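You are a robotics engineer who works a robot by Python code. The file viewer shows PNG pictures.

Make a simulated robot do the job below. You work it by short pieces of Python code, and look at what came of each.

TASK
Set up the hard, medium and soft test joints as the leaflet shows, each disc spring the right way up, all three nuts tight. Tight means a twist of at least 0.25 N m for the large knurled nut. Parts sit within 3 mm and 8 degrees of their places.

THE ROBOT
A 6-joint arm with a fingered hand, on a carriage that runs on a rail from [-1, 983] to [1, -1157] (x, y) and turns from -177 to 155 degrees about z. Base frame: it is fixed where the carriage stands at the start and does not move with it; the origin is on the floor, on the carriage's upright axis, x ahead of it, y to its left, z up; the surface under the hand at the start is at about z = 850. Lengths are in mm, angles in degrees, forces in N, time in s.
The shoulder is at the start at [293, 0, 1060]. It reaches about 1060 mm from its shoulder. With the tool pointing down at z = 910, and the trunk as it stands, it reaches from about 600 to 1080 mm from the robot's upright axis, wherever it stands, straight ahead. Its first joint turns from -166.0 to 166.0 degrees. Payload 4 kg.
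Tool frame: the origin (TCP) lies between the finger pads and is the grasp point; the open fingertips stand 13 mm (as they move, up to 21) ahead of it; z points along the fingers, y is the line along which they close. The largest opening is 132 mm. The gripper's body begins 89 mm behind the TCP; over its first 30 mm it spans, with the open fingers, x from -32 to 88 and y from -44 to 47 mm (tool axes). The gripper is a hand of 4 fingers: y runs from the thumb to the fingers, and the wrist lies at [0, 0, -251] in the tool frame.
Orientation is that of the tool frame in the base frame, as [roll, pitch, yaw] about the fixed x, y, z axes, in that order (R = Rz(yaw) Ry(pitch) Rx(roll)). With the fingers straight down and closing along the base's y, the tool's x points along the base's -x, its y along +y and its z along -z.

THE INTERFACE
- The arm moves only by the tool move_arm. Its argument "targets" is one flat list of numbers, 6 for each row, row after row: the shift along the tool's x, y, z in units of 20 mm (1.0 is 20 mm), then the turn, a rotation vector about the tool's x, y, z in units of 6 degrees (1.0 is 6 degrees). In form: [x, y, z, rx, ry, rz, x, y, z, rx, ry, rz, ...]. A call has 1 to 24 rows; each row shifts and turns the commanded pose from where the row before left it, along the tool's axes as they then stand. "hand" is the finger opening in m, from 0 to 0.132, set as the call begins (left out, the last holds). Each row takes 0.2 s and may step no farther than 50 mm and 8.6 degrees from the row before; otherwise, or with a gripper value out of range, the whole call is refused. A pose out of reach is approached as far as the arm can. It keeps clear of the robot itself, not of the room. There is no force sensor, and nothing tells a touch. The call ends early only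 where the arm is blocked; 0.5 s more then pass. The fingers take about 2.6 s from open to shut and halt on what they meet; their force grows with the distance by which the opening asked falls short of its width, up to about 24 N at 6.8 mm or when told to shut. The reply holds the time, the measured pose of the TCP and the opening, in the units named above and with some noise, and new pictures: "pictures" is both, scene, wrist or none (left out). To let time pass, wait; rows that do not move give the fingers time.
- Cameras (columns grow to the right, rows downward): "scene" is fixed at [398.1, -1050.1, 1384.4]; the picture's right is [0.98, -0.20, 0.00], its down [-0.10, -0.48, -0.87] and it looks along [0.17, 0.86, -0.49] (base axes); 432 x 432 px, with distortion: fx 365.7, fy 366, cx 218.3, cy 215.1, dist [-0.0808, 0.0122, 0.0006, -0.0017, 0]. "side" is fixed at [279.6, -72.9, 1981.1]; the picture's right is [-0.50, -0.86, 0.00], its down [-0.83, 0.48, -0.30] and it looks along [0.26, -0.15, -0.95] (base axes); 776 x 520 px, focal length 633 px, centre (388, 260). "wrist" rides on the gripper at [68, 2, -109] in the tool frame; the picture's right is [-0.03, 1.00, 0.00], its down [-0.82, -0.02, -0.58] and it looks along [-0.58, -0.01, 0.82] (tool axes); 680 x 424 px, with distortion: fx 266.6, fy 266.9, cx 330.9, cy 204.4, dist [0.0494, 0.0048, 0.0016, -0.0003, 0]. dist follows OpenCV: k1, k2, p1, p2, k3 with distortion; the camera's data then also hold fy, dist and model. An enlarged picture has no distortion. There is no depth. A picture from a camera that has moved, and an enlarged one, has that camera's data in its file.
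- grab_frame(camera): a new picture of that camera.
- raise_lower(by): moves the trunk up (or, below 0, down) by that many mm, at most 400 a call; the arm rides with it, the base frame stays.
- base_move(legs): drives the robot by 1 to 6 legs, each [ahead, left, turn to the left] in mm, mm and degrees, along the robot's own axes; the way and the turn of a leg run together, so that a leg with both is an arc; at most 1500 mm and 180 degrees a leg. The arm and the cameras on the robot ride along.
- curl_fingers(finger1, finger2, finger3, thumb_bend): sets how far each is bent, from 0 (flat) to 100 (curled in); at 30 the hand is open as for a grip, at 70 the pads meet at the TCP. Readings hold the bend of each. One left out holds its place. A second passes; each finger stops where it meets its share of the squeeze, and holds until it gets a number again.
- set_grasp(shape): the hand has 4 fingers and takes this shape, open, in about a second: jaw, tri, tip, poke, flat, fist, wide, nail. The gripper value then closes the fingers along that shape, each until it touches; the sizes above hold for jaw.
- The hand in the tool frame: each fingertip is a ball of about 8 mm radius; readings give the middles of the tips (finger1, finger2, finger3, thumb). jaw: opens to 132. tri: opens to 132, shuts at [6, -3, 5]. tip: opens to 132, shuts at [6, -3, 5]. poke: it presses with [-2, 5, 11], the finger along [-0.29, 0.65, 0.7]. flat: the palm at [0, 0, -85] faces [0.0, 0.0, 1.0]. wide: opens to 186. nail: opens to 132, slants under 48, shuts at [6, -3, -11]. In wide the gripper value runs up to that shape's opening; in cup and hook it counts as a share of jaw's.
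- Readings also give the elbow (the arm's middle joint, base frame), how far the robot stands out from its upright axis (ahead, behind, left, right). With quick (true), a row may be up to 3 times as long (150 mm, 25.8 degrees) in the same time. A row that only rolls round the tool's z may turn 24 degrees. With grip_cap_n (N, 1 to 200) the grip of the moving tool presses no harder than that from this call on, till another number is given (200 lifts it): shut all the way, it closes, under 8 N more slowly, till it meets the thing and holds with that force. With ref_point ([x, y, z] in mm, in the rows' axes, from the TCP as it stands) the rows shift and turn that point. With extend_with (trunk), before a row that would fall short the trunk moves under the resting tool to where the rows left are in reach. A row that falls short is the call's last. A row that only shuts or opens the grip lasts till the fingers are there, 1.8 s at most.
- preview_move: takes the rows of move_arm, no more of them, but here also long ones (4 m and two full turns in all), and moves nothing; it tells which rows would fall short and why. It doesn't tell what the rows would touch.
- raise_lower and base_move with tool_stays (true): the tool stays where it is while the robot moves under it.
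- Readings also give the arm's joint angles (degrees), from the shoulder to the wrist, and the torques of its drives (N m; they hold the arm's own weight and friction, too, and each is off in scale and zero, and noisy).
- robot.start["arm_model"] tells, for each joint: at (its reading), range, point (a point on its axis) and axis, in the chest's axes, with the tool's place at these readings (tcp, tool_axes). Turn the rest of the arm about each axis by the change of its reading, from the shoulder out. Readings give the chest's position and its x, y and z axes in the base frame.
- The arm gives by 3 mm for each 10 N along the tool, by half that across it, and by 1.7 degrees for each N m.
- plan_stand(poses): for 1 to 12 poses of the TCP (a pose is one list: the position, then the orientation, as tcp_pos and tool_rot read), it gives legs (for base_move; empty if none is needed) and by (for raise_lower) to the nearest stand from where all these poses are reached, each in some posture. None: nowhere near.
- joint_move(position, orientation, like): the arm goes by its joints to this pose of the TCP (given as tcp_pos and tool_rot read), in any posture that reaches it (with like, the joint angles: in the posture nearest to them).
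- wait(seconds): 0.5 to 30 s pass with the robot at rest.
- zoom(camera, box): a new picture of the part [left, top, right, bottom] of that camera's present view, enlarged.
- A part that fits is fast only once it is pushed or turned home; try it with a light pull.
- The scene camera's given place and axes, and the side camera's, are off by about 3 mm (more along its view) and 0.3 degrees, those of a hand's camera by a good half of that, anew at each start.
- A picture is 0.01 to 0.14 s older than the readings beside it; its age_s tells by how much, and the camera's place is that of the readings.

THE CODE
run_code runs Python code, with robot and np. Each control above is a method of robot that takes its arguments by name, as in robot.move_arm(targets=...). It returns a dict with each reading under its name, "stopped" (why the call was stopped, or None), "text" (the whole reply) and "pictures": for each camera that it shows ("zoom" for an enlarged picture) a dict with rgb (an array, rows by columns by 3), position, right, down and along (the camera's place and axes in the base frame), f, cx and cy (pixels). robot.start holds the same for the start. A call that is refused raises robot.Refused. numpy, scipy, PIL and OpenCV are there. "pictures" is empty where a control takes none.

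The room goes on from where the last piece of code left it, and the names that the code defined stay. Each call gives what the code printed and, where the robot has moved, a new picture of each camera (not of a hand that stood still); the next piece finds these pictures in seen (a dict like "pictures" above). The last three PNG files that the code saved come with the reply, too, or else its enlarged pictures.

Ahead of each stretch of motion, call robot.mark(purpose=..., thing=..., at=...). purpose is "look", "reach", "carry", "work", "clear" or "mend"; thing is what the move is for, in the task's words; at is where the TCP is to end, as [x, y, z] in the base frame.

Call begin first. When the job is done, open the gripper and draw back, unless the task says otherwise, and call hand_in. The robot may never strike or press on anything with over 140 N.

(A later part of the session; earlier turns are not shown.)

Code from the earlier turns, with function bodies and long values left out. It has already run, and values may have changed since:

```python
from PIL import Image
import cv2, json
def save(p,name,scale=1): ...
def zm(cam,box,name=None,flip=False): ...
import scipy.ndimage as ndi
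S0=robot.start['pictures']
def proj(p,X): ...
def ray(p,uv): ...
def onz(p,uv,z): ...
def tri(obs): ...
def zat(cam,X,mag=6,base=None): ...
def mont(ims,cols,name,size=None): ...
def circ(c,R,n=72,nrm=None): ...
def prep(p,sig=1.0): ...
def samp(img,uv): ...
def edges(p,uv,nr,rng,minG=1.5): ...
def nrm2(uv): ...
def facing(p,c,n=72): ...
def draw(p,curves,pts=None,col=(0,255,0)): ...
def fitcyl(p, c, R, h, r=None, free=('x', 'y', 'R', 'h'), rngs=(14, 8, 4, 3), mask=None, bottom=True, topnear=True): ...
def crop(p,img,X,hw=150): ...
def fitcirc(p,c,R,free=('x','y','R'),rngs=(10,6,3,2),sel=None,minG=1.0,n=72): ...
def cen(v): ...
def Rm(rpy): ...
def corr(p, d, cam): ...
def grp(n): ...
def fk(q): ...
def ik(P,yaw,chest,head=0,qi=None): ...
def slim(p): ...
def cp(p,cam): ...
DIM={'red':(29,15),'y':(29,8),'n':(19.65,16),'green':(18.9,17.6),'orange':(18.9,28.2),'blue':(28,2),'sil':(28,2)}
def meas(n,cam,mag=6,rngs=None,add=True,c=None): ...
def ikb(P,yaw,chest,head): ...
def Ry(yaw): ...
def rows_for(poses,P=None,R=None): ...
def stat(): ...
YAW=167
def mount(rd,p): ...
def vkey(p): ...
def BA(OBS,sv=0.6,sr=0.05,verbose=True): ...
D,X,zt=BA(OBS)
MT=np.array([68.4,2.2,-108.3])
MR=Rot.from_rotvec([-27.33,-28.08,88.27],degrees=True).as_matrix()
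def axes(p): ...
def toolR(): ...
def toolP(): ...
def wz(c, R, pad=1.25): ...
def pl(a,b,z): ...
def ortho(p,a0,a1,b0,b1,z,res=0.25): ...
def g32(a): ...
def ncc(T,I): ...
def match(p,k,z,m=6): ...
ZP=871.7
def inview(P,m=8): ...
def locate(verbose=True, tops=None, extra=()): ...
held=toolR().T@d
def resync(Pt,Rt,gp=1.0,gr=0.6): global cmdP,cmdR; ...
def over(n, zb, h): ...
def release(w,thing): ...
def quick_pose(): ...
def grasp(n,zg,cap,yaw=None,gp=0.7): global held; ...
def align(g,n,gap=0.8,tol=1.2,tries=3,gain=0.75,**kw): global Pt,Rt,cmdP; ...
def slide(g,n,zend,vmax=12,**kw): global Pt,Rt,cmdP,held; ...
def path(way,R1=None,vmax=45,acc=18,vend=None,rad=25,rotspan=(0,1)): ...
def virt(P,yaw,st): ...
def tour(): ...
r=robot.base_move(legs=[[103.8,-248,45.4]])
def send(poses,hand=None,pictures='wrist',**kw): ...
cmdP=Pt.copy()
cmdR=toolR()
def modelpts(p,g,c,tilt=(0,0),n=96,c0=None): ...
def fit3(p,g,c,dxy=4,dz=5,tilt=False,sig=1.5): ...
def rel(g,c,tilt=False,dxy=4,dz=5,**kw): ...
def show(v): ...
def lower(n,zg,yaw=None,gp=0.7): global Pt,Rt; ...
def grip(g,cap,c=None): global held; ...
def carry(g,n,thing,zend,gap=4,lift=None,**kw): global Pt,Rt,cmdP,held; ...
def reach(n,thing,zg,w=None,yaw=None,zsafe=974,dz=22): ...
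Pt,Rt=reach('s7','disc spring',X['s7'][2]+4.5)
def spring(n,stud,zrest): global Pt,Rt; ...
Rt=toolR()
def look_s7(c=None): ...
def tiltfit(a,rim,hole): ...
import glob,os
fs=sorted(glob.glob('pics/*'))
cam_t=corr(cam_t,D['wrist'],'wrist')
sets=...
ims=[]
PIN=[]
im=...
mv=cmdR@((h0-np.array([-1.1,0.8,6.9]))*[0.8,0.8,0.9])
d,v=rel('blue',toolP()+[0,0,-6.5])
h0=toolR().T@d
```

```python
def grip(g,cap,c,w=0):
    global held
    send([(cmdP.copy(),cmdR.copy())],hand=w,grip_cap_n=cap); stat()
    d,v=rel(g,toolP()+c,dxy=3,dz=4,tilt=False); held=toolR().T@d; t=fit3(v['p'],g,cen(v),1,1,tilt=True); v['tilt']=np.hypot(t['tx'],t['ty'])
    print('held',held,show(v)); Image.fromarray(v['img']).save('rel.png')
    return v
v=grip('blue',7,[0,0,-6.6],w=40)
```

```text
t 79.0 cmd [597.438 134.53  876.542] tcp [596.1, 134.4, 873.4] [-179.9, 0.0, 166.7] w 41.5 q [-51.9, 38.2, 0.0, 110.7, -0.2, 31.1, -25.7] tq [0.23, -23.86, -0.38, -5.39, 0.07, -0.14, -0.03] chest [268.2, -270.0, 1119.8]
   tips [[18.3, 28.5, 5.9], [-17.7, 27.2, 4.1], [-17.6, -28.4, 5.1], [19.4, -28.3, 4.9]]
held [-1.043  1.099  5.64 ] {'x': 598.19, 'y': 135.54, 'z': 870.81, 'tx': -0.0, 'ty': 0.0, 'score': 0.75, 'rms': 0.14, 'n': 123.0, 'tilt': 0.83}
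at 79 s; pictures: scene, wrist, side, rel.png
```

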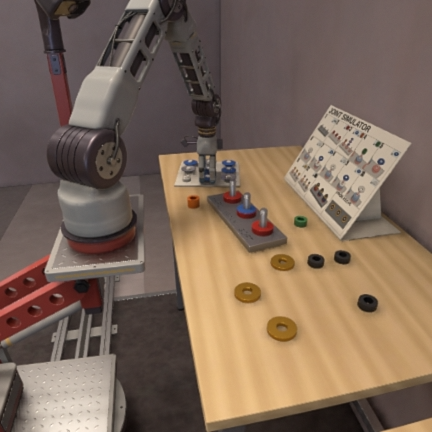

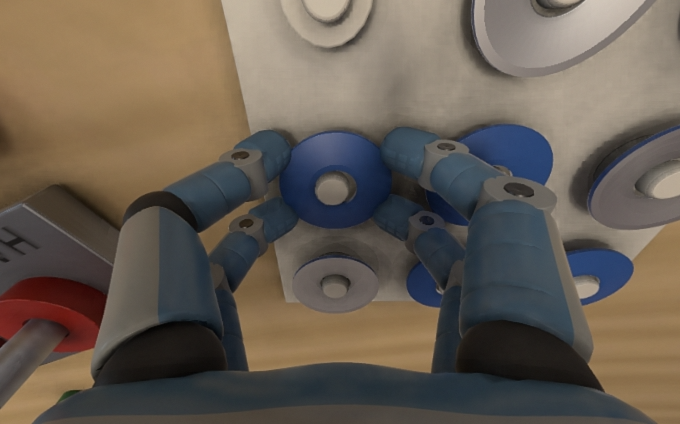

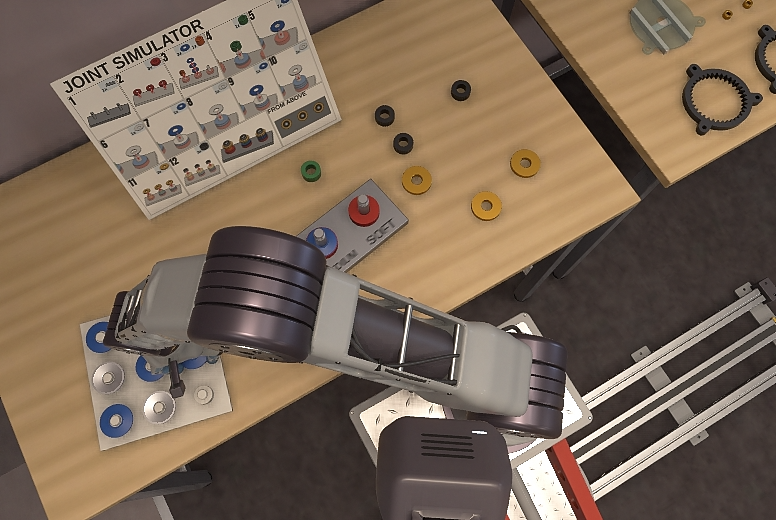

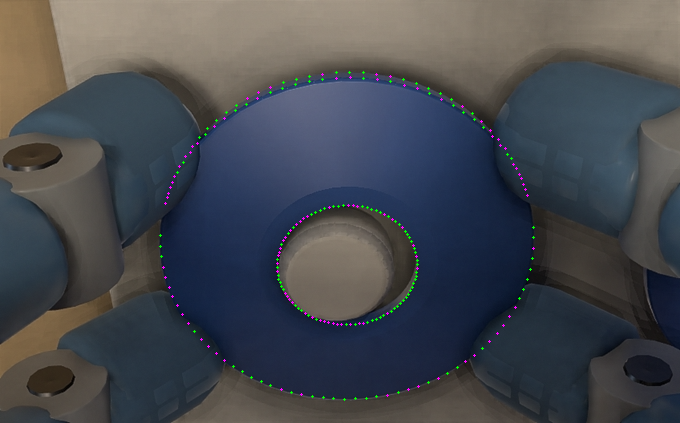

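```python
def place_spring(g,stud,zrest):
    global Pt,Rt
    err=carry(g,stud,'disc spring',zrest,gap=3 if g=='blue' else 4.5,tops=[])
    assert 36<r['gripper_width']<46 and 3<held[2]<9
    err=align(g,stud,gap=-1.0 if g=='blue' else 1.0,tol=0.8,gain=0.8,tops=[])
    assert np.linalg.norm(err[:2])<1.0
    e=slide(g,stud,zrest+3.5,tops=[]); assert np.linalg.norm(e)<2.5
    resync(Pt,Rt,0.3,0.3)
    release(58,'disc spring')
    d,v=rel(g,np.r_[X[stud][:2],zrest+DIM[g][1]]+toolP()-Pt,dxy=2,dz=3); print('lying at',Pt+d-np.r_[X[stud][:2],ZP],show(v))
place_spring('blue','med',ZP+15+2.5)
```

```text
t 82.5 cmd [ 660.113 -156.988  947.61 ] tcp [659.4, -157.4, 947.3] [-179.9, 0.0, 166.7] w 41.5 q [-17.1, 20.2, 0.0, 129.6, -0.2, 30.2, -60.3] tq [0.04, -17.88, -0.58, -5.1, 0.0, -0.18, 0.08] chest [268.2, -270.0, 1119.8]
   tips [[18.1, 28.3, 4.7], [-17.6, 28.1, 5.3], [-17.6, -28.4, 5.1], [19.4, -28.3, 4.9]]
held [-1.23   1.348  6.549] slip [-0.187  0.248  0.909] {'x': 661.77, 'y': -156.25, 'z': 940.35, 'tx': -0.0, 'ty': 0.0, 'score': 0.75, 'rms': 0.17, 'n': 136.0} tilt [np.float64(-0.9), np.float64(0.9)]
locate ['t0', 't1', 't2', 't3'] shift [-0.442  0.262  0.574  0.001 -0.001  0.001] sd [0.2   0.193 0.239] res 0.2
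off cmd [-0.305 -0.021 -0.142] underside - stud top [-0.04   0.162  1.952]
t 84.6 cmd [ 659.875 -157.188  901.249] tcp [659.2, -156.2, 900.6] [-179.9, 0.0, 166.7] w 40.9 q [-17.2, 26.2, 0.0, 130.6, -0.3, 23.1, -60.2] tq [0.16, -19.14, -0.3, -4.52, 0.16, -0.12, 0.07] chest [268.2, -270.0, 1119.8]
   tips [[18.1, 27.5, 5.2], [-17.6, 28.1, 5.3], [-17.6, -28.4, 5.1], [19.4, -28.3, 4.9]]
locate ['t0', 't1', 't2', 't3'] shift [ 0.107  0.309 -0.091 -0.007 -0.006  0.039] sd [0.165 0.153 0.212] res 0.3
held [-1.012  0.97   5.796] slip [ 0.218 -0.378 -0.752] underside - aim [-0.239  0.252  0.629]
lying at [ 0.116  0.163 20.222] {'x': 661.36, 'y': -156.33, 'z': 892.0, 'tx': -0.0, 'ty': 0.0, 'score': 0.64, 'rms': 0.17, 'n': 128.0}
at 86 s; pictures: scene, wrist, side, rel.png
```

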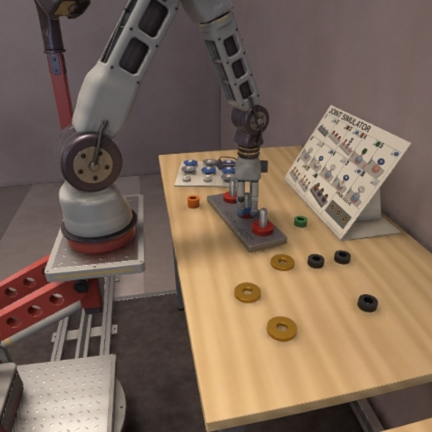

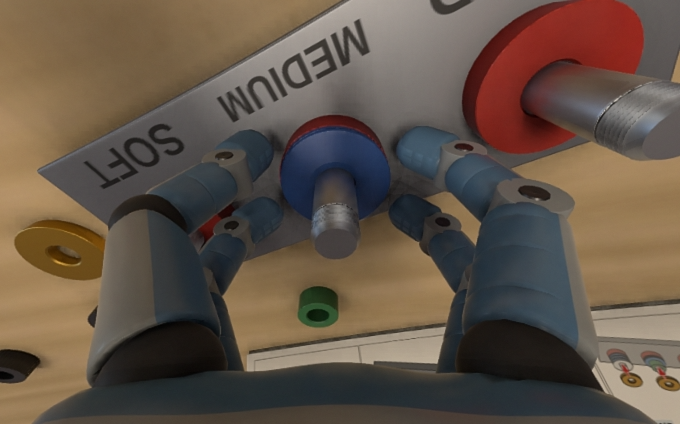

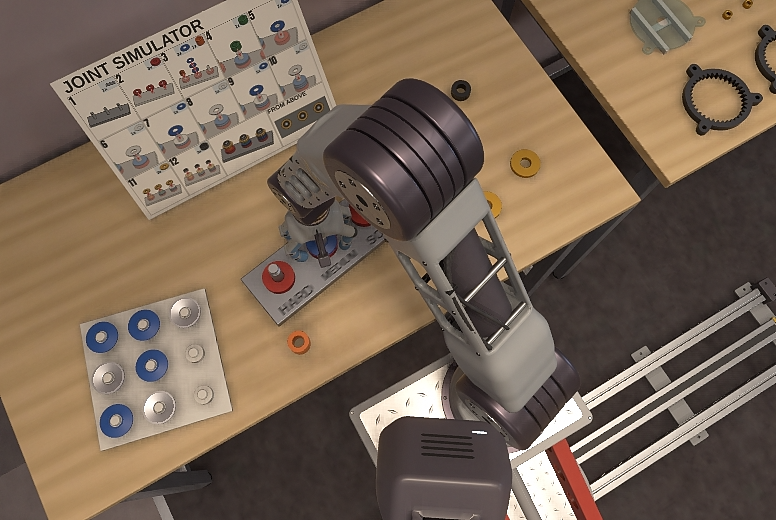

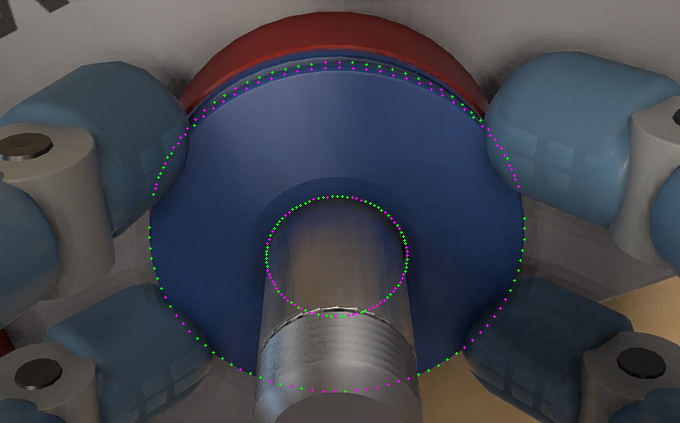

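```python
G0=np.array([-1.1,0.9,0]); ZS=6.9
def pick_spring(n):
    global Pt,Rt
    g=grp(n)
    Pt,Rt=reach(n,'disc spring',X[n][2]+ZS)
    e=lower(n,X[n][2]+ZS)
    for i in range(2):
        if np.linalg.norm(e[:2])<1.3 and -0.9<e[2]<1.2: break
        send([(cmdP-0.8*e,cmdR)]); globals()['cmdP']=np.r_[X[n][:2],X[n][2]+ZS]-Ry(YAW)@G0
        d,v=rel(g,toolP()+[0,0,-ZS],dxy=3,dz=3); Pt=X[n]-d; e=Pt-cmdP; print('  corrected ->',e)
    assert np.linalg.norm(e[:2])<1.6 and -1.1<e[2]<1.5
    v=grip(g,7,[0,0,-ZS],w=40); assert 39<r['gripper_width']<46 and v['score']>0.5 and v['tilt']<4
    resync(Pt,Rt,0.5,0.3)
pick_spring('s4')
place_spring('blue','med',ZP+15+5.8)
```

```text
t 89.4 cmd [613.839 206.082 898.862] tcp [612.8, 206.0, 898.7] [-179.9, 0.0, 166.7] w 57.0 q [-55.1, 41.7, 0.0, 97.5, -0.1, 40.9, -22.5] tq [0.39, -25.68, -0.29, -6.43, 0.1, -0.25, 0.01] chest [268.1, -270.0, 1119.8]
   tips [[18.0, 36.6, 4.8], [-18.1, 37.3, 4.6], [-17.9, -36.4, 5.6], [19.0, -37.3, 5.2]]
by part [-0.781 -0.358  1.228] by readings [-1.217 -0.025  0.443] {'x': 614.5, 'y': 207.1, 'z': 869.78, 'tx': 0.0, 'ty': 0.0, 'score': 0.84, 'rms': 0.08, 'n': 171.0}
at grip: part in tool axes [-0.955  0.228  6.597] tcp-aim [ 0.285  0.633 -0.304] {'x': 614.65, 'y': 206.12, 'z': 869.48, 'tx': 0.0, 'ty': 0.0, 'score': 0.84, 'rms': 0.14, 'n': 153.0}
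t 92.0 cmd [613.839 206.082 876.862] tcp [612.8, 206.5, 875.6] [-179.9, 0.0, 166.7] w 41.4 q [-55.0, 44.1, 0.0, 97.3, -0.1, 38.6, -22.5] tq [0.57, -27.07, -0.14, -6.46, 0.01, -0.2, 0.04] chest [268.2, -270.0, 1119.8]
   tips [[18.7, 27.8, 5.0], [-17.6, 28.2, 5.3], [-17.4, -27.6, 5.1], [18.8, -27.4, 5.0]]
held [-2.199  1.463  7.176] {'x': 616.05, 'y': 206.95, 'z': 868.81, 'tx': -0.0, 'ty': 0.0, 'score': 0.71, 'rms': 0.22, 'n': 116.0, 'tilt': 1.94}
t 95.7 cmd [ 658.905 -157.083  949.145] tcp [659.4, -156.9, 948.2] [179.9, -0.1, 167.2] w 38.5 q [-17.0, 20.3, 0.0, 129.4, 0.3, 30.3, -61.4] tq [0.53, -17.52, -0.29, -5.15, -0.05, -0.11, 0.07] chest [268.2, -270.0, 1119.8]
   tips [[18.7, 27.8, 5.0], [-18.6, 27.7, 5.2], [-17.4, -27.6, 5.1], [18.8, -27.4, 5.0]]
held [-0.622 -0.405  9.59 ] slip [ 1.577 -1.869  2.414] {'x': 661.21, 'y': -157.57, 'z': 938.66, 'tx': 0.0, 'ty': 0.0, 'score': 0.21, 'rms': 0.18, 'n': 62.0} tilt [np.float64(0.9), np.float64(-0.1)]
locate ['t0', 't1', 't2', 't3'] shift [ 0.214  0.339 -0.089  0.003 -0.011 -0.005] sd [0.21  0.195 0.236] res 0.3
off cmd [ 2.032  0.34  -0.97 ] underside - stud top [ 0.067 -1.075 -0.387]
Traceback (most recent call last):
  File "code63", line 16, in <module>
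    place_spring('blue','med',ZP+15+5.8)
    ~~~~~~~~~~~~^^^^^^^^^^^^^^^^^^^^^^^^
  File "code62", line 5, in place_spring
    assert 36<r['gripper_width']<46 and 3<held[2]<9
           ^^^^^^^^^^^^^^^^^^^^^^^^^^^^^^^^^^^^^^^^
AssertionError
at 96 s; pictures: scene, wrist, side, rel.png
```

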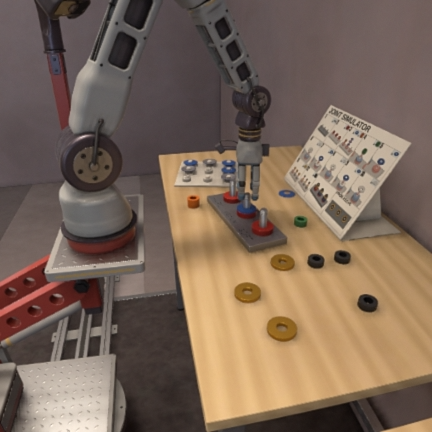

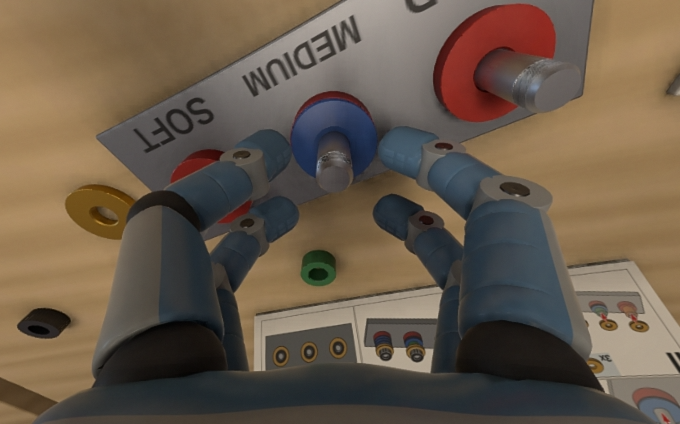

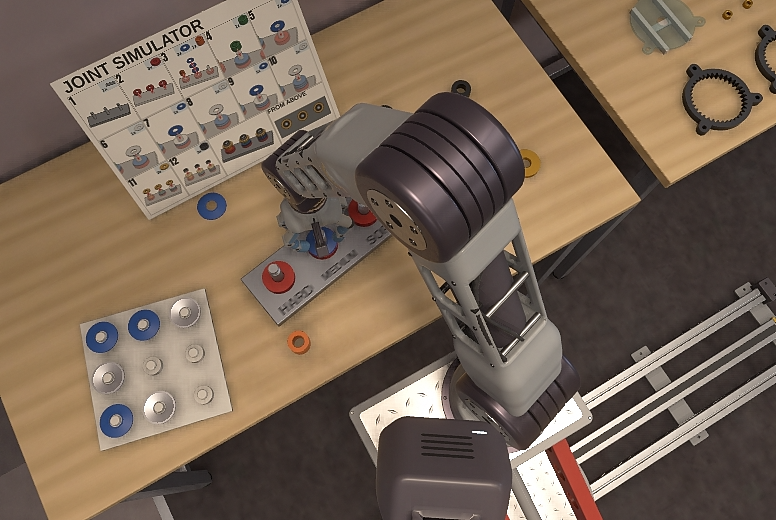

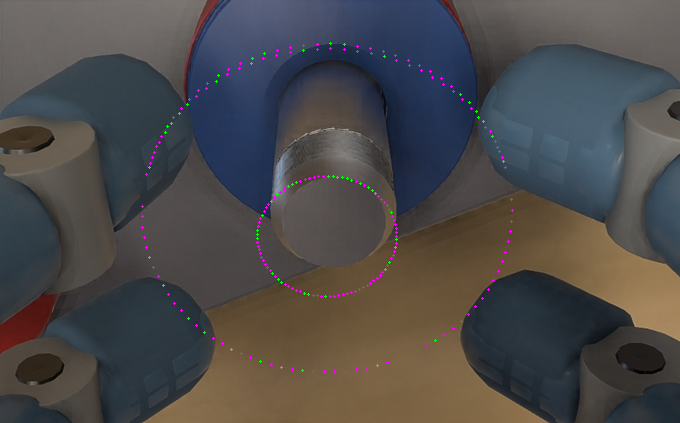

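```python
sd=cp(S0['side'],'side'); c=onz(sd,(212,206),zt+2)
p=cp(zat('side',c),'side'); v=fit3(p,'blue',c,dxy=4,dz=0); c1=onz(p,proj(p,cen(v))[0],zt+2); print(c1,show(v)); i1=v['img']
p=cp(zat('scene',c1),'scene'); v=fit3(p,'blue',c1,dxy=3,dz=0); print(onz(p,proj(p,cen(v))[0],zt+2),show(v))
X['sF']=c1
mont([i1,v['img']],2,'a.png')
d0=np.abs(seen['side']['rgb'].astype(int)-S0['side']['rgb'].astype(int)).clip(0,255).astype(np.uint8); Image.fromarray(d0).save('b.png')
for n in ['s0','s2','s5','s1','s3','s8']:
    p=cp(zat('side',X[n]),'side'); v=fit3(p,grp(n),X[n],dxy=3,dz=0); print(n,onz(p,proj(p,cen(v))[0],X[n][2])-X[n],round(v['score'],2))
```

```text
[843.394 -11.297 851.581] {'x': 843.96, 'y': -11.24, 'z': 850.45, 'tx': -0.0, 'ty': 0.0, 'score': 0.9, 'rms': 0.08, 'n': 175.0}
[843.478 -11.32  851.581] {'x': 844.57, 'y': -8.77, 'z': 850.27, 'tx': 0.0, 'ty': -0.0, 'score': 0.89, 'rms': 0.07, 'n': 165.0}
s0 [-0.044 -0.072  0.   ] 0.87
s2 [ 0.063 -0.109  0.   ] 0.87
s5 [-0.083 -0.129  0.   ] 0.88
s1 [ 0.105 -0.331  0.   ] 0.58
s3 [0.061 0.199 0.   ] 0.64
s8 [ 0.072 -0.03   0.   ] 0.59
at 96 s; pictures: a.png, b.png
```

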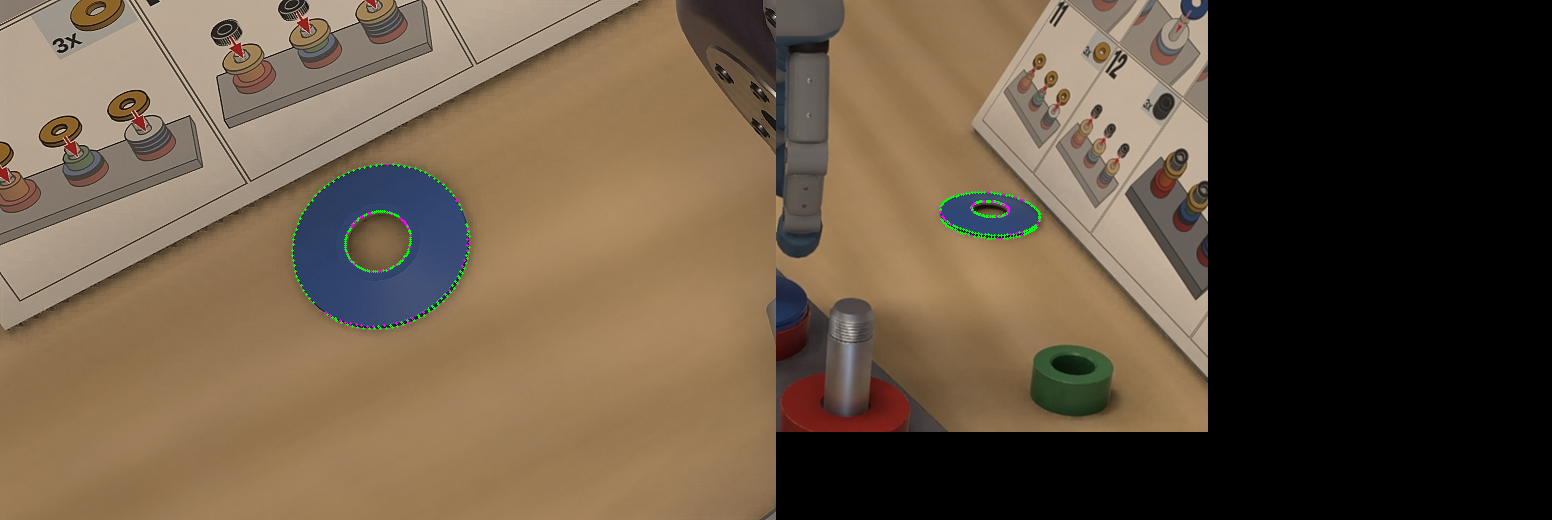

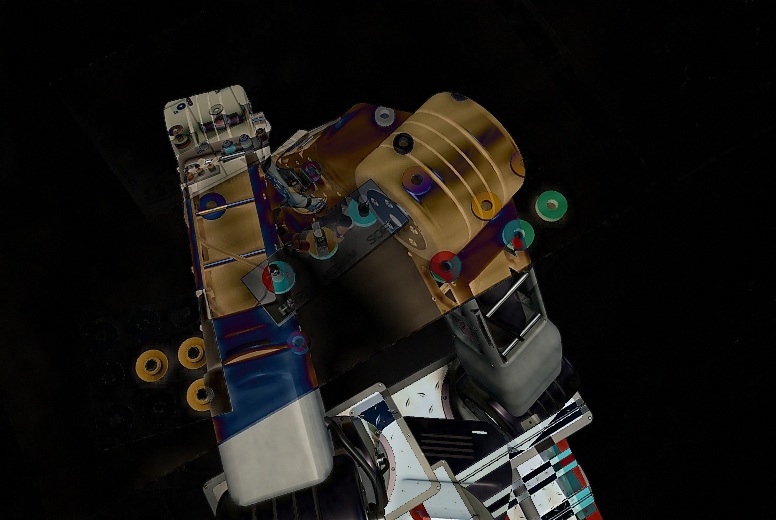

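```python
resync(Pt,Rt,0.7,0.3)
robot.mark(purpose='mend',thing='disc spring',at=[835,-20,870])
send(path([cmdP+[0,0,35],[815,-25,960],[825,-20,925]],Ry(180),rad=[25,30])); stat()
r=robot.set_grasp(shape='nail'); print(r['text'])
r=send([(cmdP.copy(),cmdR)],hand=46); stat(); print(r['bend'])
zm('wrist',[190,90,490,300],'a.png'); save(zat('scene',cmdP+[0,0,30],5),'b.png',2)
```

```text
t 99.0 cmd [825. -20. 925.] tcp [824.4, -19.6, 923.9] [-179.8, -0.2, 179.8] w 39.4 q [-25.2, 41.9, 0.0, 92.2, -0.1, 46.2, -65.4] tq [0.23, -27.42, -0.19, -6.93, 0.03, -0.22, 0.01] chest [268.2, -270.0, 1119.8]
   tips [[18.7, 27.8, 5.0], [-18.7, 28.2, 4.5], [-17.4, -27.6, 5.1], [18.6, -28.1, 4.5]]
time: 99.9
tcp_pos: [824.2, -19.5, 924.0]
tool_rot: [-179.8, -0.2, 179.8]
gripper_width: 122.3
shape: nail
bend: [31.0, 31.0, 31.0, 33.0]
fingertips: [[18.2, 71.2, 5.7], [-18.4, 71.0, 5.7], [-17.9, -72.4, 5.5], [19.1, -73.4, 5.5]]
joint angles: [-25.2, 41.9, 0.0, 92.2, -0.1, 46.1, -65.4]
joint torques: [0.08, -27.18, -0.33, -6.94, -0.01, -0.19, -0.02]
elbow: [551.3, -142.5, 1407.9]
trunk travel left (down, up): [-435.0, 193.0]
robot x, y, heading: [-1.6, -265.1, -0.9]
stands out: [883.0, 300.0, 1481.0, 1123.0]
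chest position: [268.2, -270.0, 1119.8]
chest axes: [[0.9999, -0.0163, 0.0], [0.0163, 0.9999, 0.0], [0.0, 0.0, 1.0]]
t 102.5 cmd [825. -20. 925.] tcp [824.2, -19.5, 924.0] [-179.8, -0.2, 179.8] w 47.8 q [-25.2, 41.9, 0.0, 92.2, -0.1, 46.1, -65.4] tq [0.48, -27.13, -0.2, -7.13, 0.02, -0.16, 0.0] chest [268.2, -270.0, 1119.8]
   tips [[17.4, 31.6, -11.5], [-18.2, 31.4, -10.8], [-18.3, -30.5, -11.6], [18.9, -32.0, -10.9]]
[60.0, 60.0, 60.0, 43.0]
at 102 s; pictures: scene, wrist, side, a.png, b.png
```

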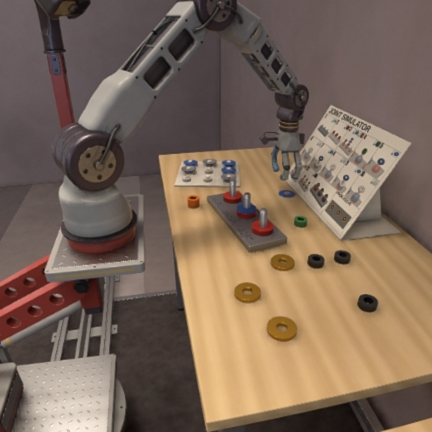

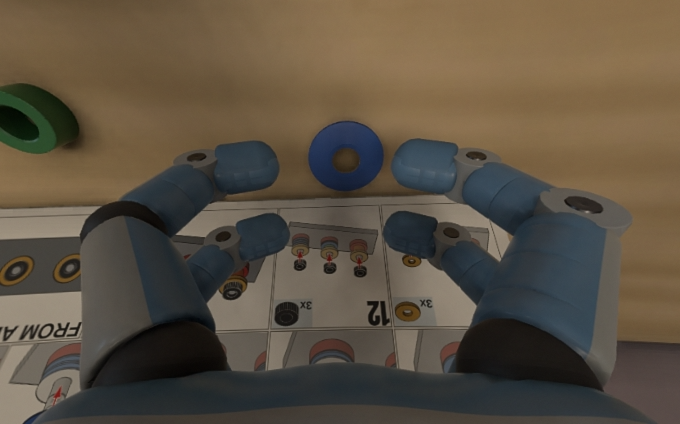

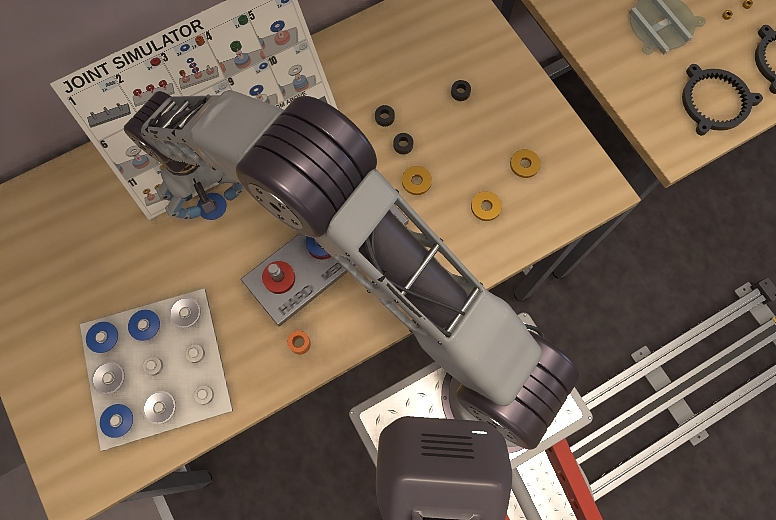

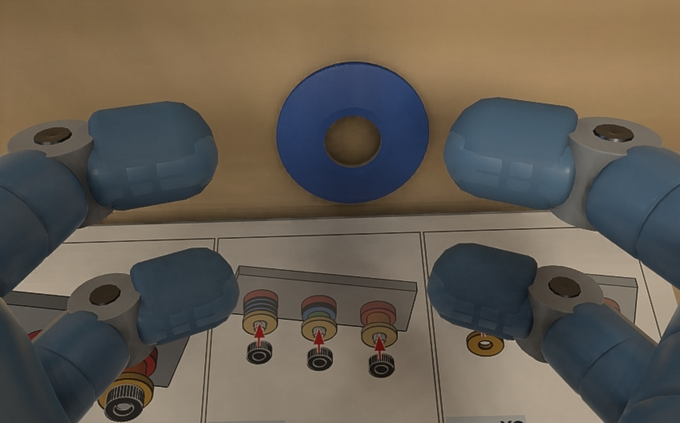

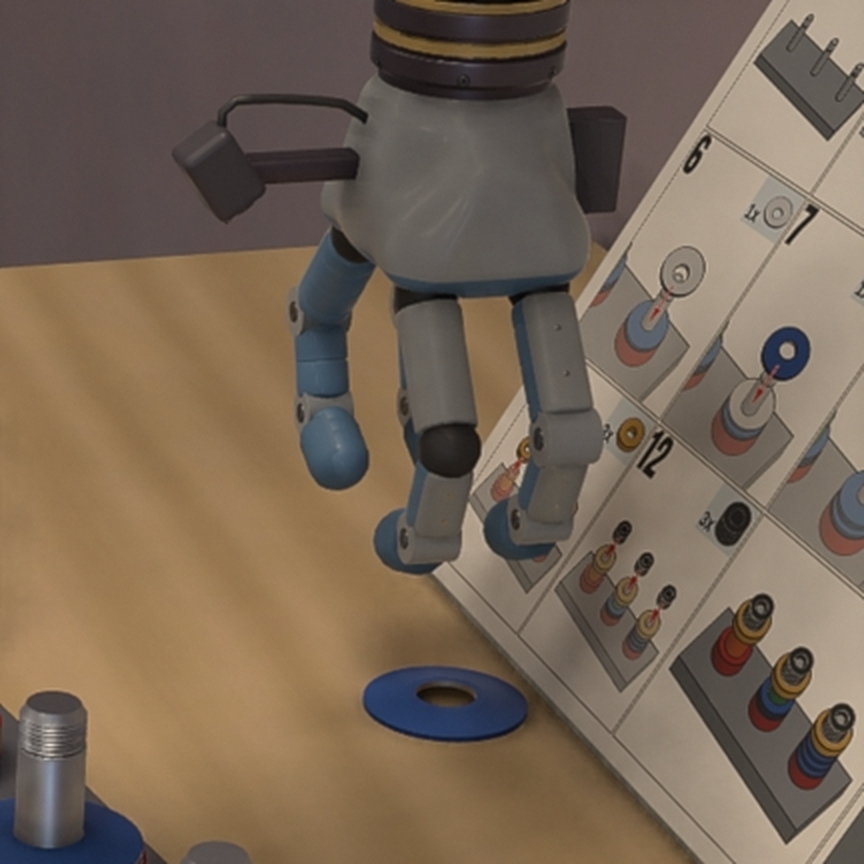

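```python
d,v=rel('blue',X['sF']); Pt=X['sF']-d; Rt=toolR(); print(Pt-cmdP,show(v)); resync(Pt,Rt,0.7,0.5)
g=np.r_[X['sF'][:2],zt+10]-Ry(180)@G0
send(path([g+[0,0,25],g],Ry(180),vmax=25,acc=12,rad=15),hand=51); stat()
d,v=rel('blue',X['sF']); Pt=X['sF']-d; Rt=toolR(); print(Rt.T@d,Pt-cmdP,show(v))
zm('wrist',[220,100,460,280],'a.png'); save(zat('scene',X['sF']+[0,0,15],9),'b.png',2)
```

```text
[-0.609 -0.282 -0.133] {'x': 842.46, 'y': -12.08, 'z': 850.98, 'tx': -0.0, 'ty': 0.0, 'score': 0.89, 'rms': 0.08, 'n': 168.0}
t 104.0 cmd [842.294 -12.197 859.581] tcp [842.2, -12.0, 858.8] [179.9, 0.1, -179.9] w 50.6 q [-25.2, 49.5, 0.0, 88.7, 0.0, 41.6, -66.0] tq [-0.06, -28.93, -0.29, -6.19, -0.04, -0.25, 0.04] chest [268.1, -270.0, 1119.8]
   tips [[18.0, 33.8, -9.2], [-18.2, 33.1, -9.3], [-17.2, -33.1, -8.8], [18.8, -32.7, -7.8]]
[-1.126  1.075  8.779] [-0.058 -0.19   0.773] {'x': 843.5, 'y': -10.86, 'z': 851.3, 'tx': -0.0, 'ty': 0.0, 'score': 0.88, 'rms': 0.08, 'n': 166.0}
at 104 s; pictures: scene, wrist, side, a.png, b.png
```

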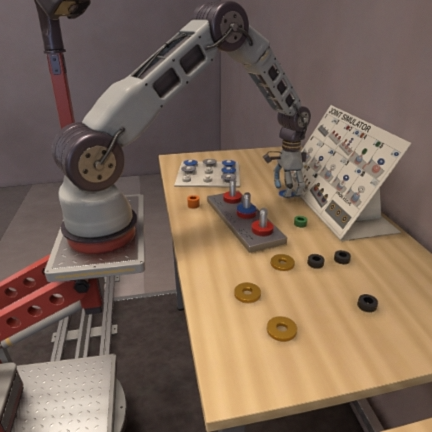

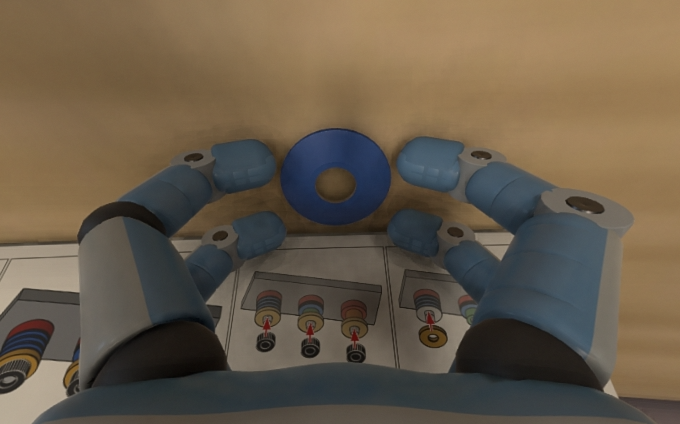

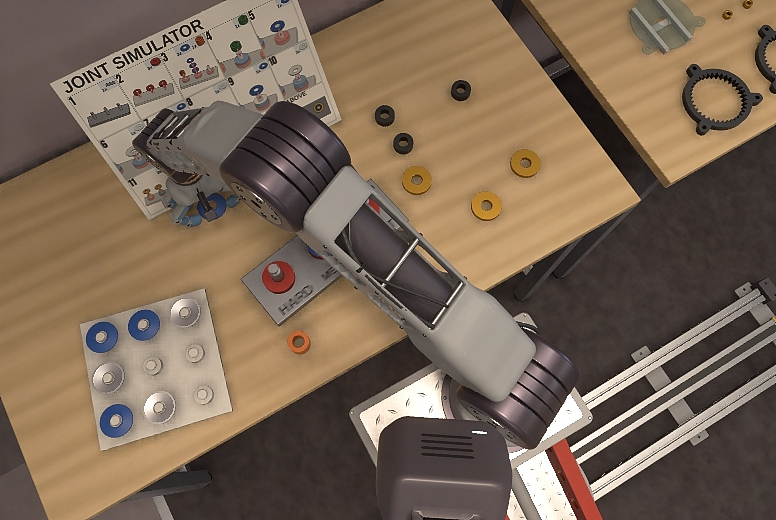

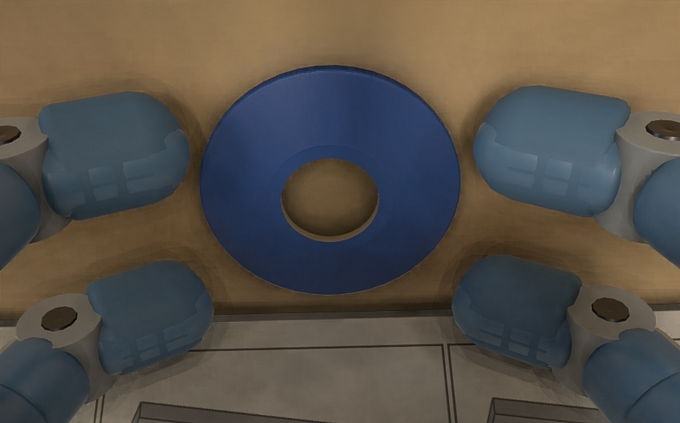

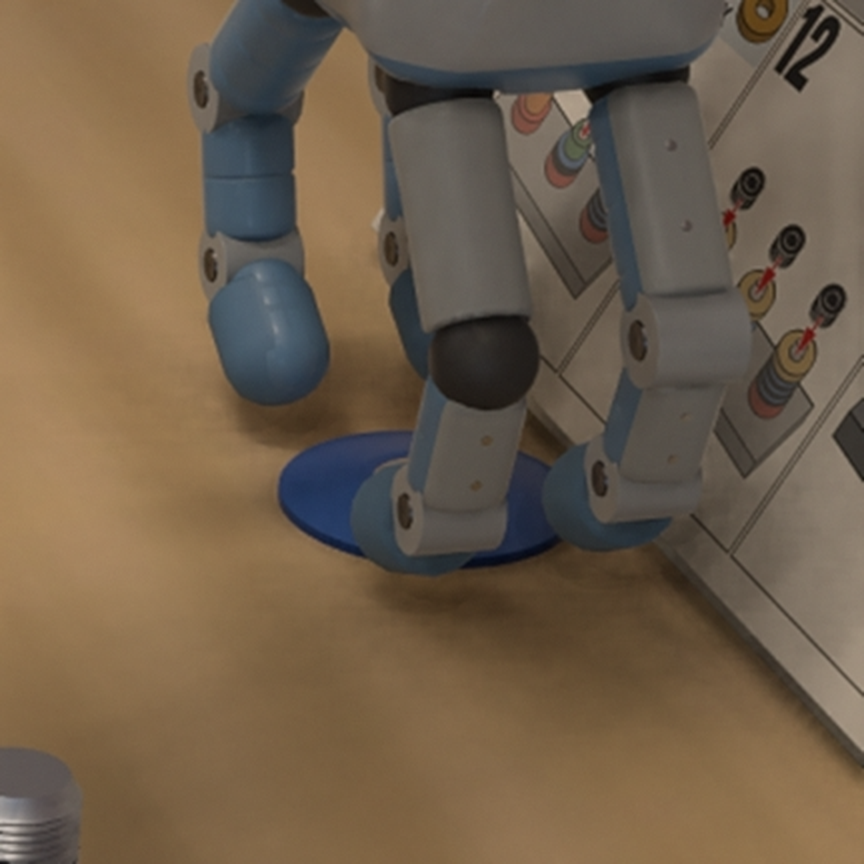

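```python
resync(Pt,Rt,1.0,0.3)
def chk():
    global Pt,Rt
    stat(); d,v=rel('blue',toolP()+X['sF']-Pt+[0,0,0] if False else X['sF']); Pt=X['sF']-d; Rt=toolR(); print('  part',Rt.T@d,'tcp',Pt,'lag',Pt-cmdP,round(v['score'],2))
g=np.r_[X['sF'][:2],zt-0.5]-Ry(180)@G0
send(path([g],cmdR,vmax=5,acc=6)); chk()
send([(g-[0,0,1.5],cmdR),(g-[0,0,3],cmdR)]); chk()
zm('wrist',[220,110,460,290],'a.png'); save(zat('scene',X['sF']+[0,0,15],9),'b.png',2)
```

```text
t 105.0 cmd [842.294 -12.197 849.081] tcp [842.6, -10.7, 849.8] [179.9, 0.1, -179.9] w 50.1 q [-25.2, 50.4, 0.0, 88.6, 0.0, 40.8, -66.0] tq [1.32, -24.86, -0.19, -5.45, -0.15, -0.57, -0.02] chest [267.9, -270.0, 1119.9]
   tips [[18.0, 33.8, -9.2], [-17.8, 32.8, -8.9], [-17.2, -33.1, -8.8], [19.5, -32.7, -9.2]]
  part [-1.374  0.68  -0.684] tcp [842.024 -11.981 850.893] lag [-0.271  0.216  1.812] 0.89
t 105.8 cmd [842.294 -12.197 846.081] tcp [842.6, -10.2, 849.4] [180.0, 0.3, -179.7] w 50.1 q [-25.2, 50.5, 0.0, 88.7, 0.0, 40.6, -65.9] tq [1.13, -21.23, -0.3, -3.74, -0.1, -0.84, 0.01] chest [267.6, -270.2, 1119.4]
   tips [[17.6, 32.7, -9.3], [-18.1, 32.3, -9.4], [-18.5, -33.7, -8.8], [18.9, -32.7, -9.3]]
  part [-1.324  0.283 -1.125] tcp [842.077 -11.581 850.448] lag [-0.217  0.616  4.367] 0.88
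at 106 s; pictures: scene, wrist, side, a.png, b.png
```

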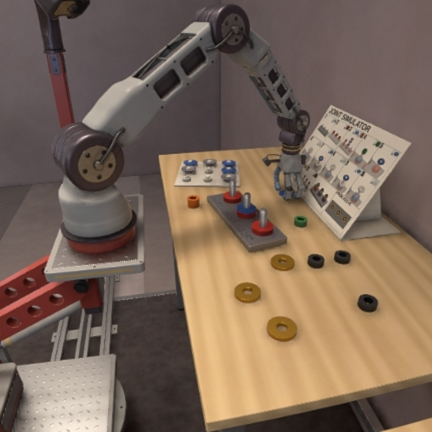

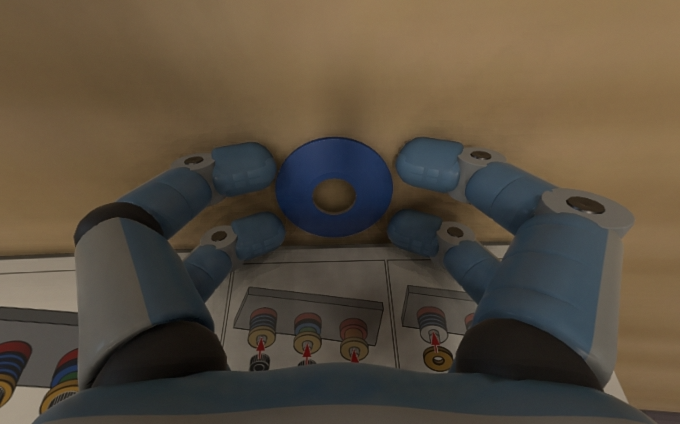

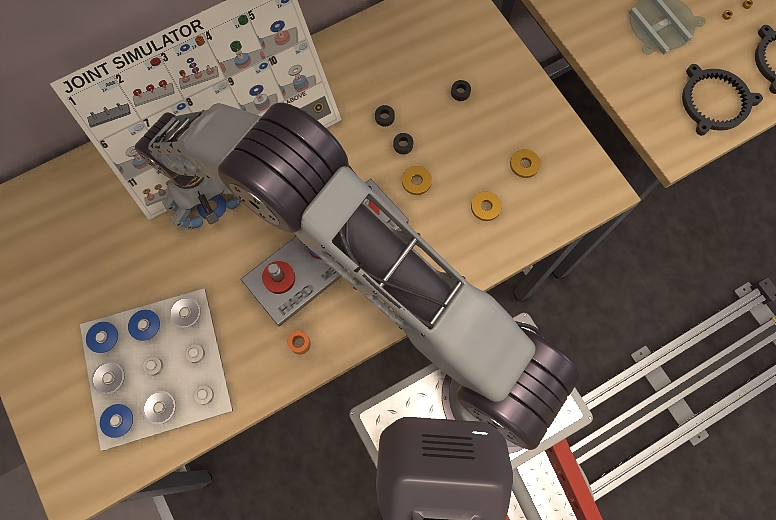

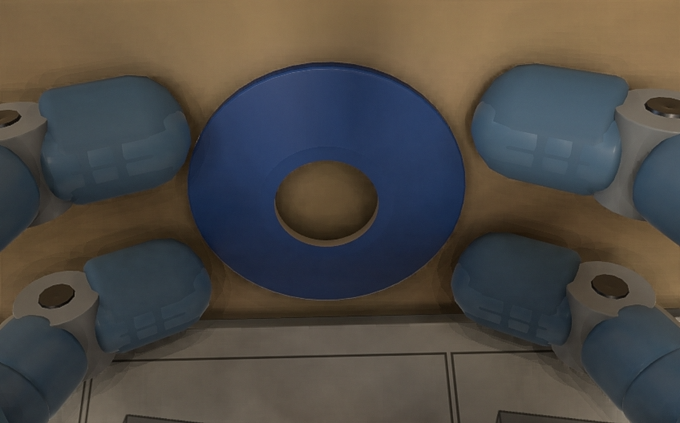

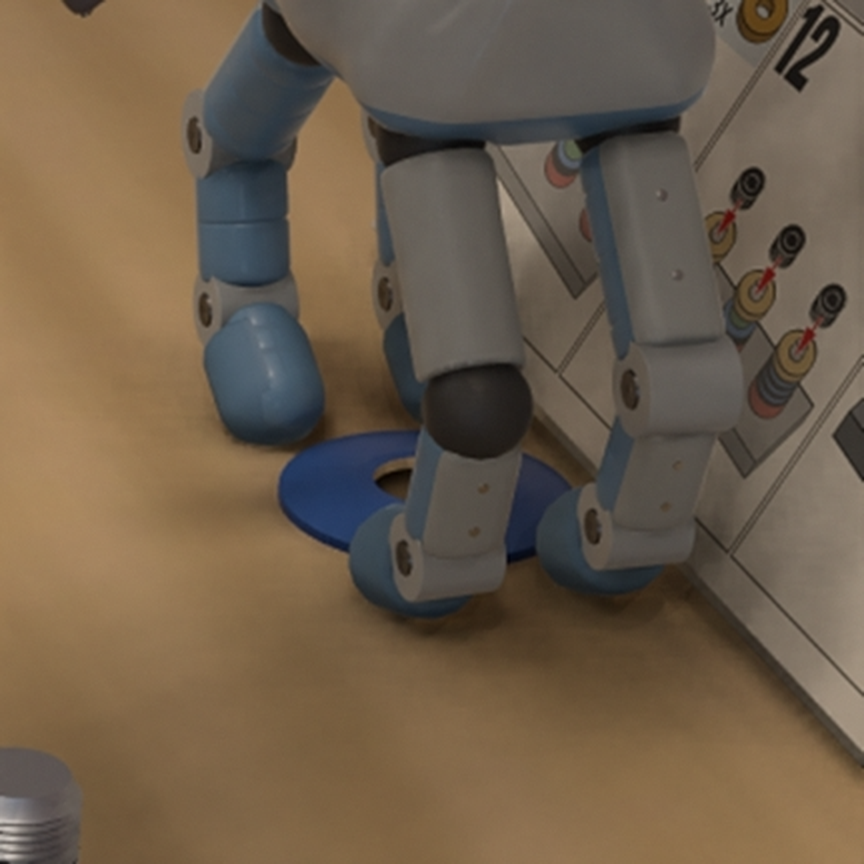

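```python
send([(cmdP.copy(),cmdR)],hand=35,grip_cap_n=7); stat()
d,v=rel('blue',X['sF']+[0,0,1],tilt=True); print(toolR().T@d,show(v)); Image.fromarray(v['img']).save('a.png')
save(zat('scene',X['sF']+[0,0,15],9),'b.png',2)
```

```text
t 106.5 cmd [842.294 -12.197 846.081] tcp [842.6, -10.2, 847.2] [179.9, 0.3, -179.7] w 40.3 q [-25.2, 50.6, 0.0, 88.6, 0.1, 40.4, -66.0] tq [0.81, -22.92, -0.56, -3.93, -0.04, -0.18, 0.0] chest [267.8, -270.1, 1119.3]
   tips [[17.4, 27.6, -10.0], [-17.9, 28.2, -11.1], [-18.3, -27.6, -10.9], [19.6, -27.8, -10.3]]
[-1.248  1.14  -3.321] {'x': 844.57, 'y': -10.49, 'z': 850.5, 'tx': -0.06, 'ty': 0.58, 'score': 0.8, 'rms': 0.07, 'n': 148.0}
at 106 s; pictures: scene, wrist, side, a.png, b.png
```

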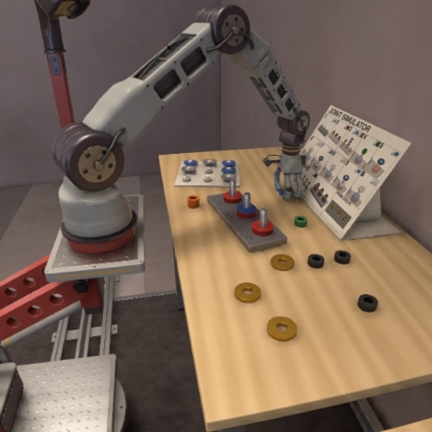

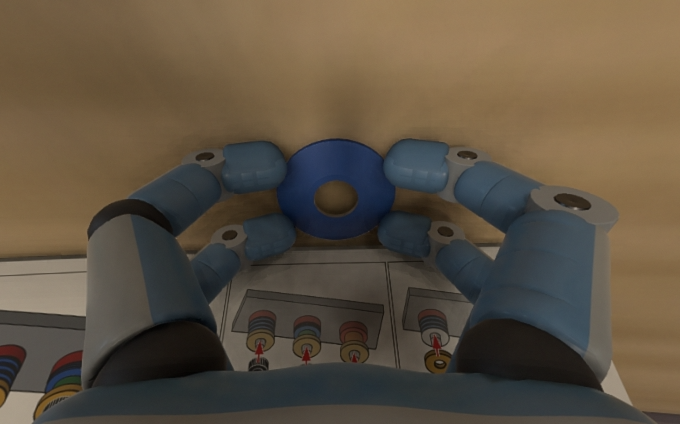

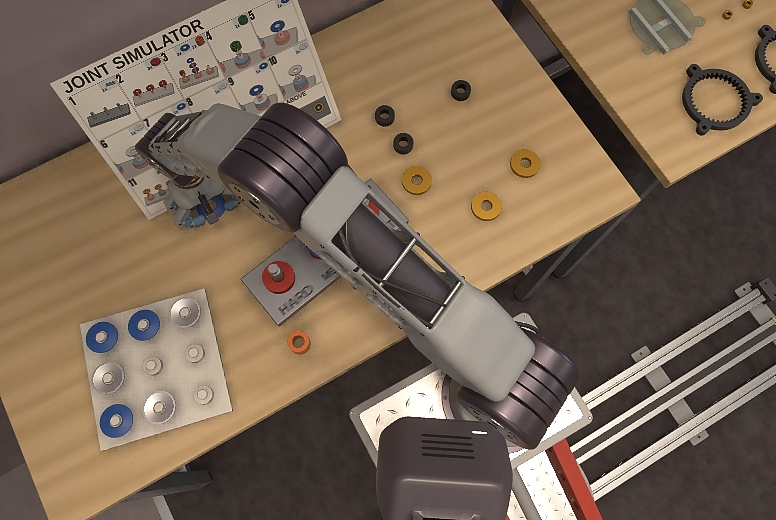

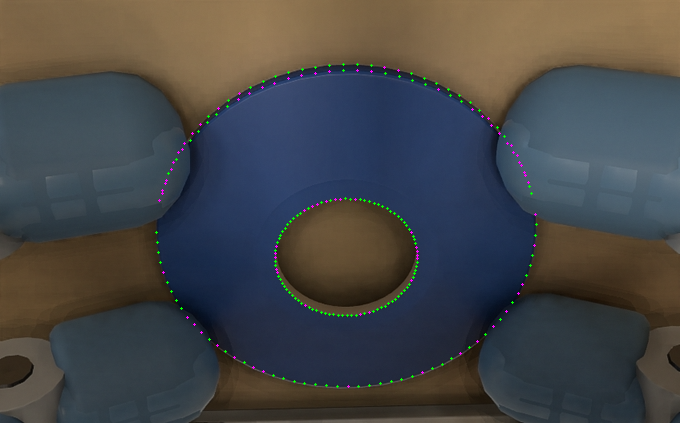

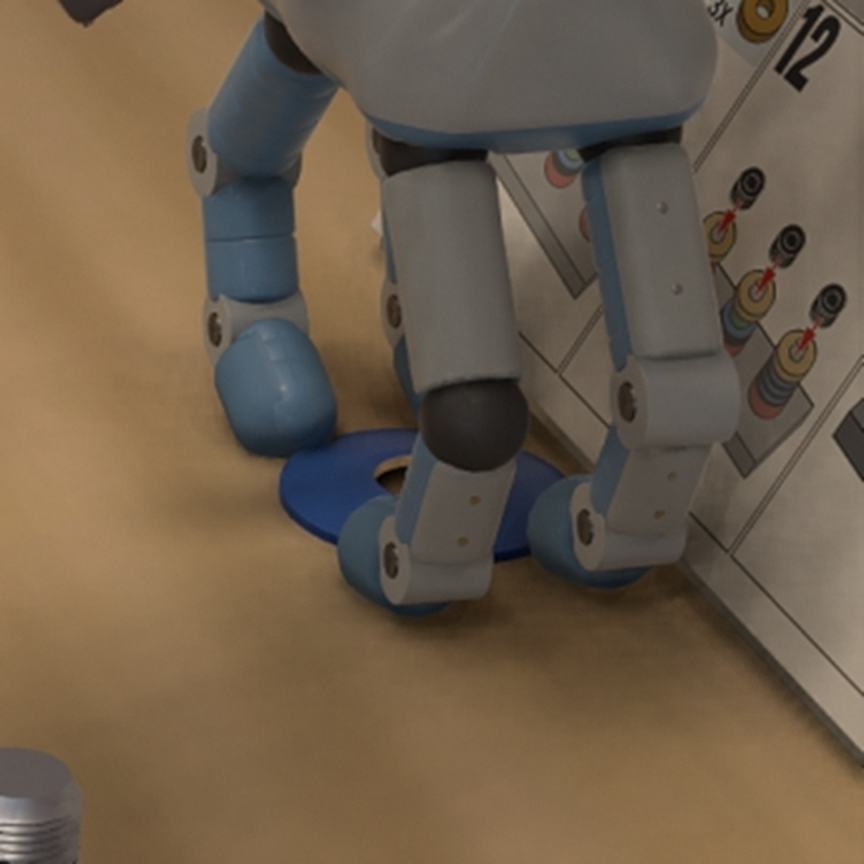

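```python
held=toolR().T@d
send([(cmdP+[0,0,4],cmdR),(cmdP+[0,0,10],cmdR)]); stat()
d,v=rel('blue',toolP()+toolR()@held,dxy=4,dz=9,tilt=True); print(toolR().T@d,show(v)); Image.fromarray(v['img']).save('a.png')
save(zat('scene',X['sF']+[0,0,15],9),'b.png',2)
```

```text
t 107.3 cmd [842.294 -12.197 856.081] tcp [842.4, -12.5, 854.2] [180.0, 0.2, -179.7] w 39.6 q [-25.2, 49.9, 0.0, 88.9, 0.0, 41.0, -66.0] tq [0.48, -28.64, -0.27, -6.67, 0.0, -0.13, 0.03] chest [268.0, -270.1, 1119.3]
   tips [[17.4, 27.6, -10.0], [-17.9, 28.2, -11.1], [-18.1, -27.2, -11.0], [18.6, -27.2, -9.8]]
[-1.49   1.627 -3.389] {'x': 842.96, 'y': -10.07, 'z': 858.43, 'tx': 0.19, 'ty': -1.07, 'score': 0.77, 'rms': 0.11, 'n': 148.0}
at 107 s; pictures: scene, wrist, side, a.png, b.png
```

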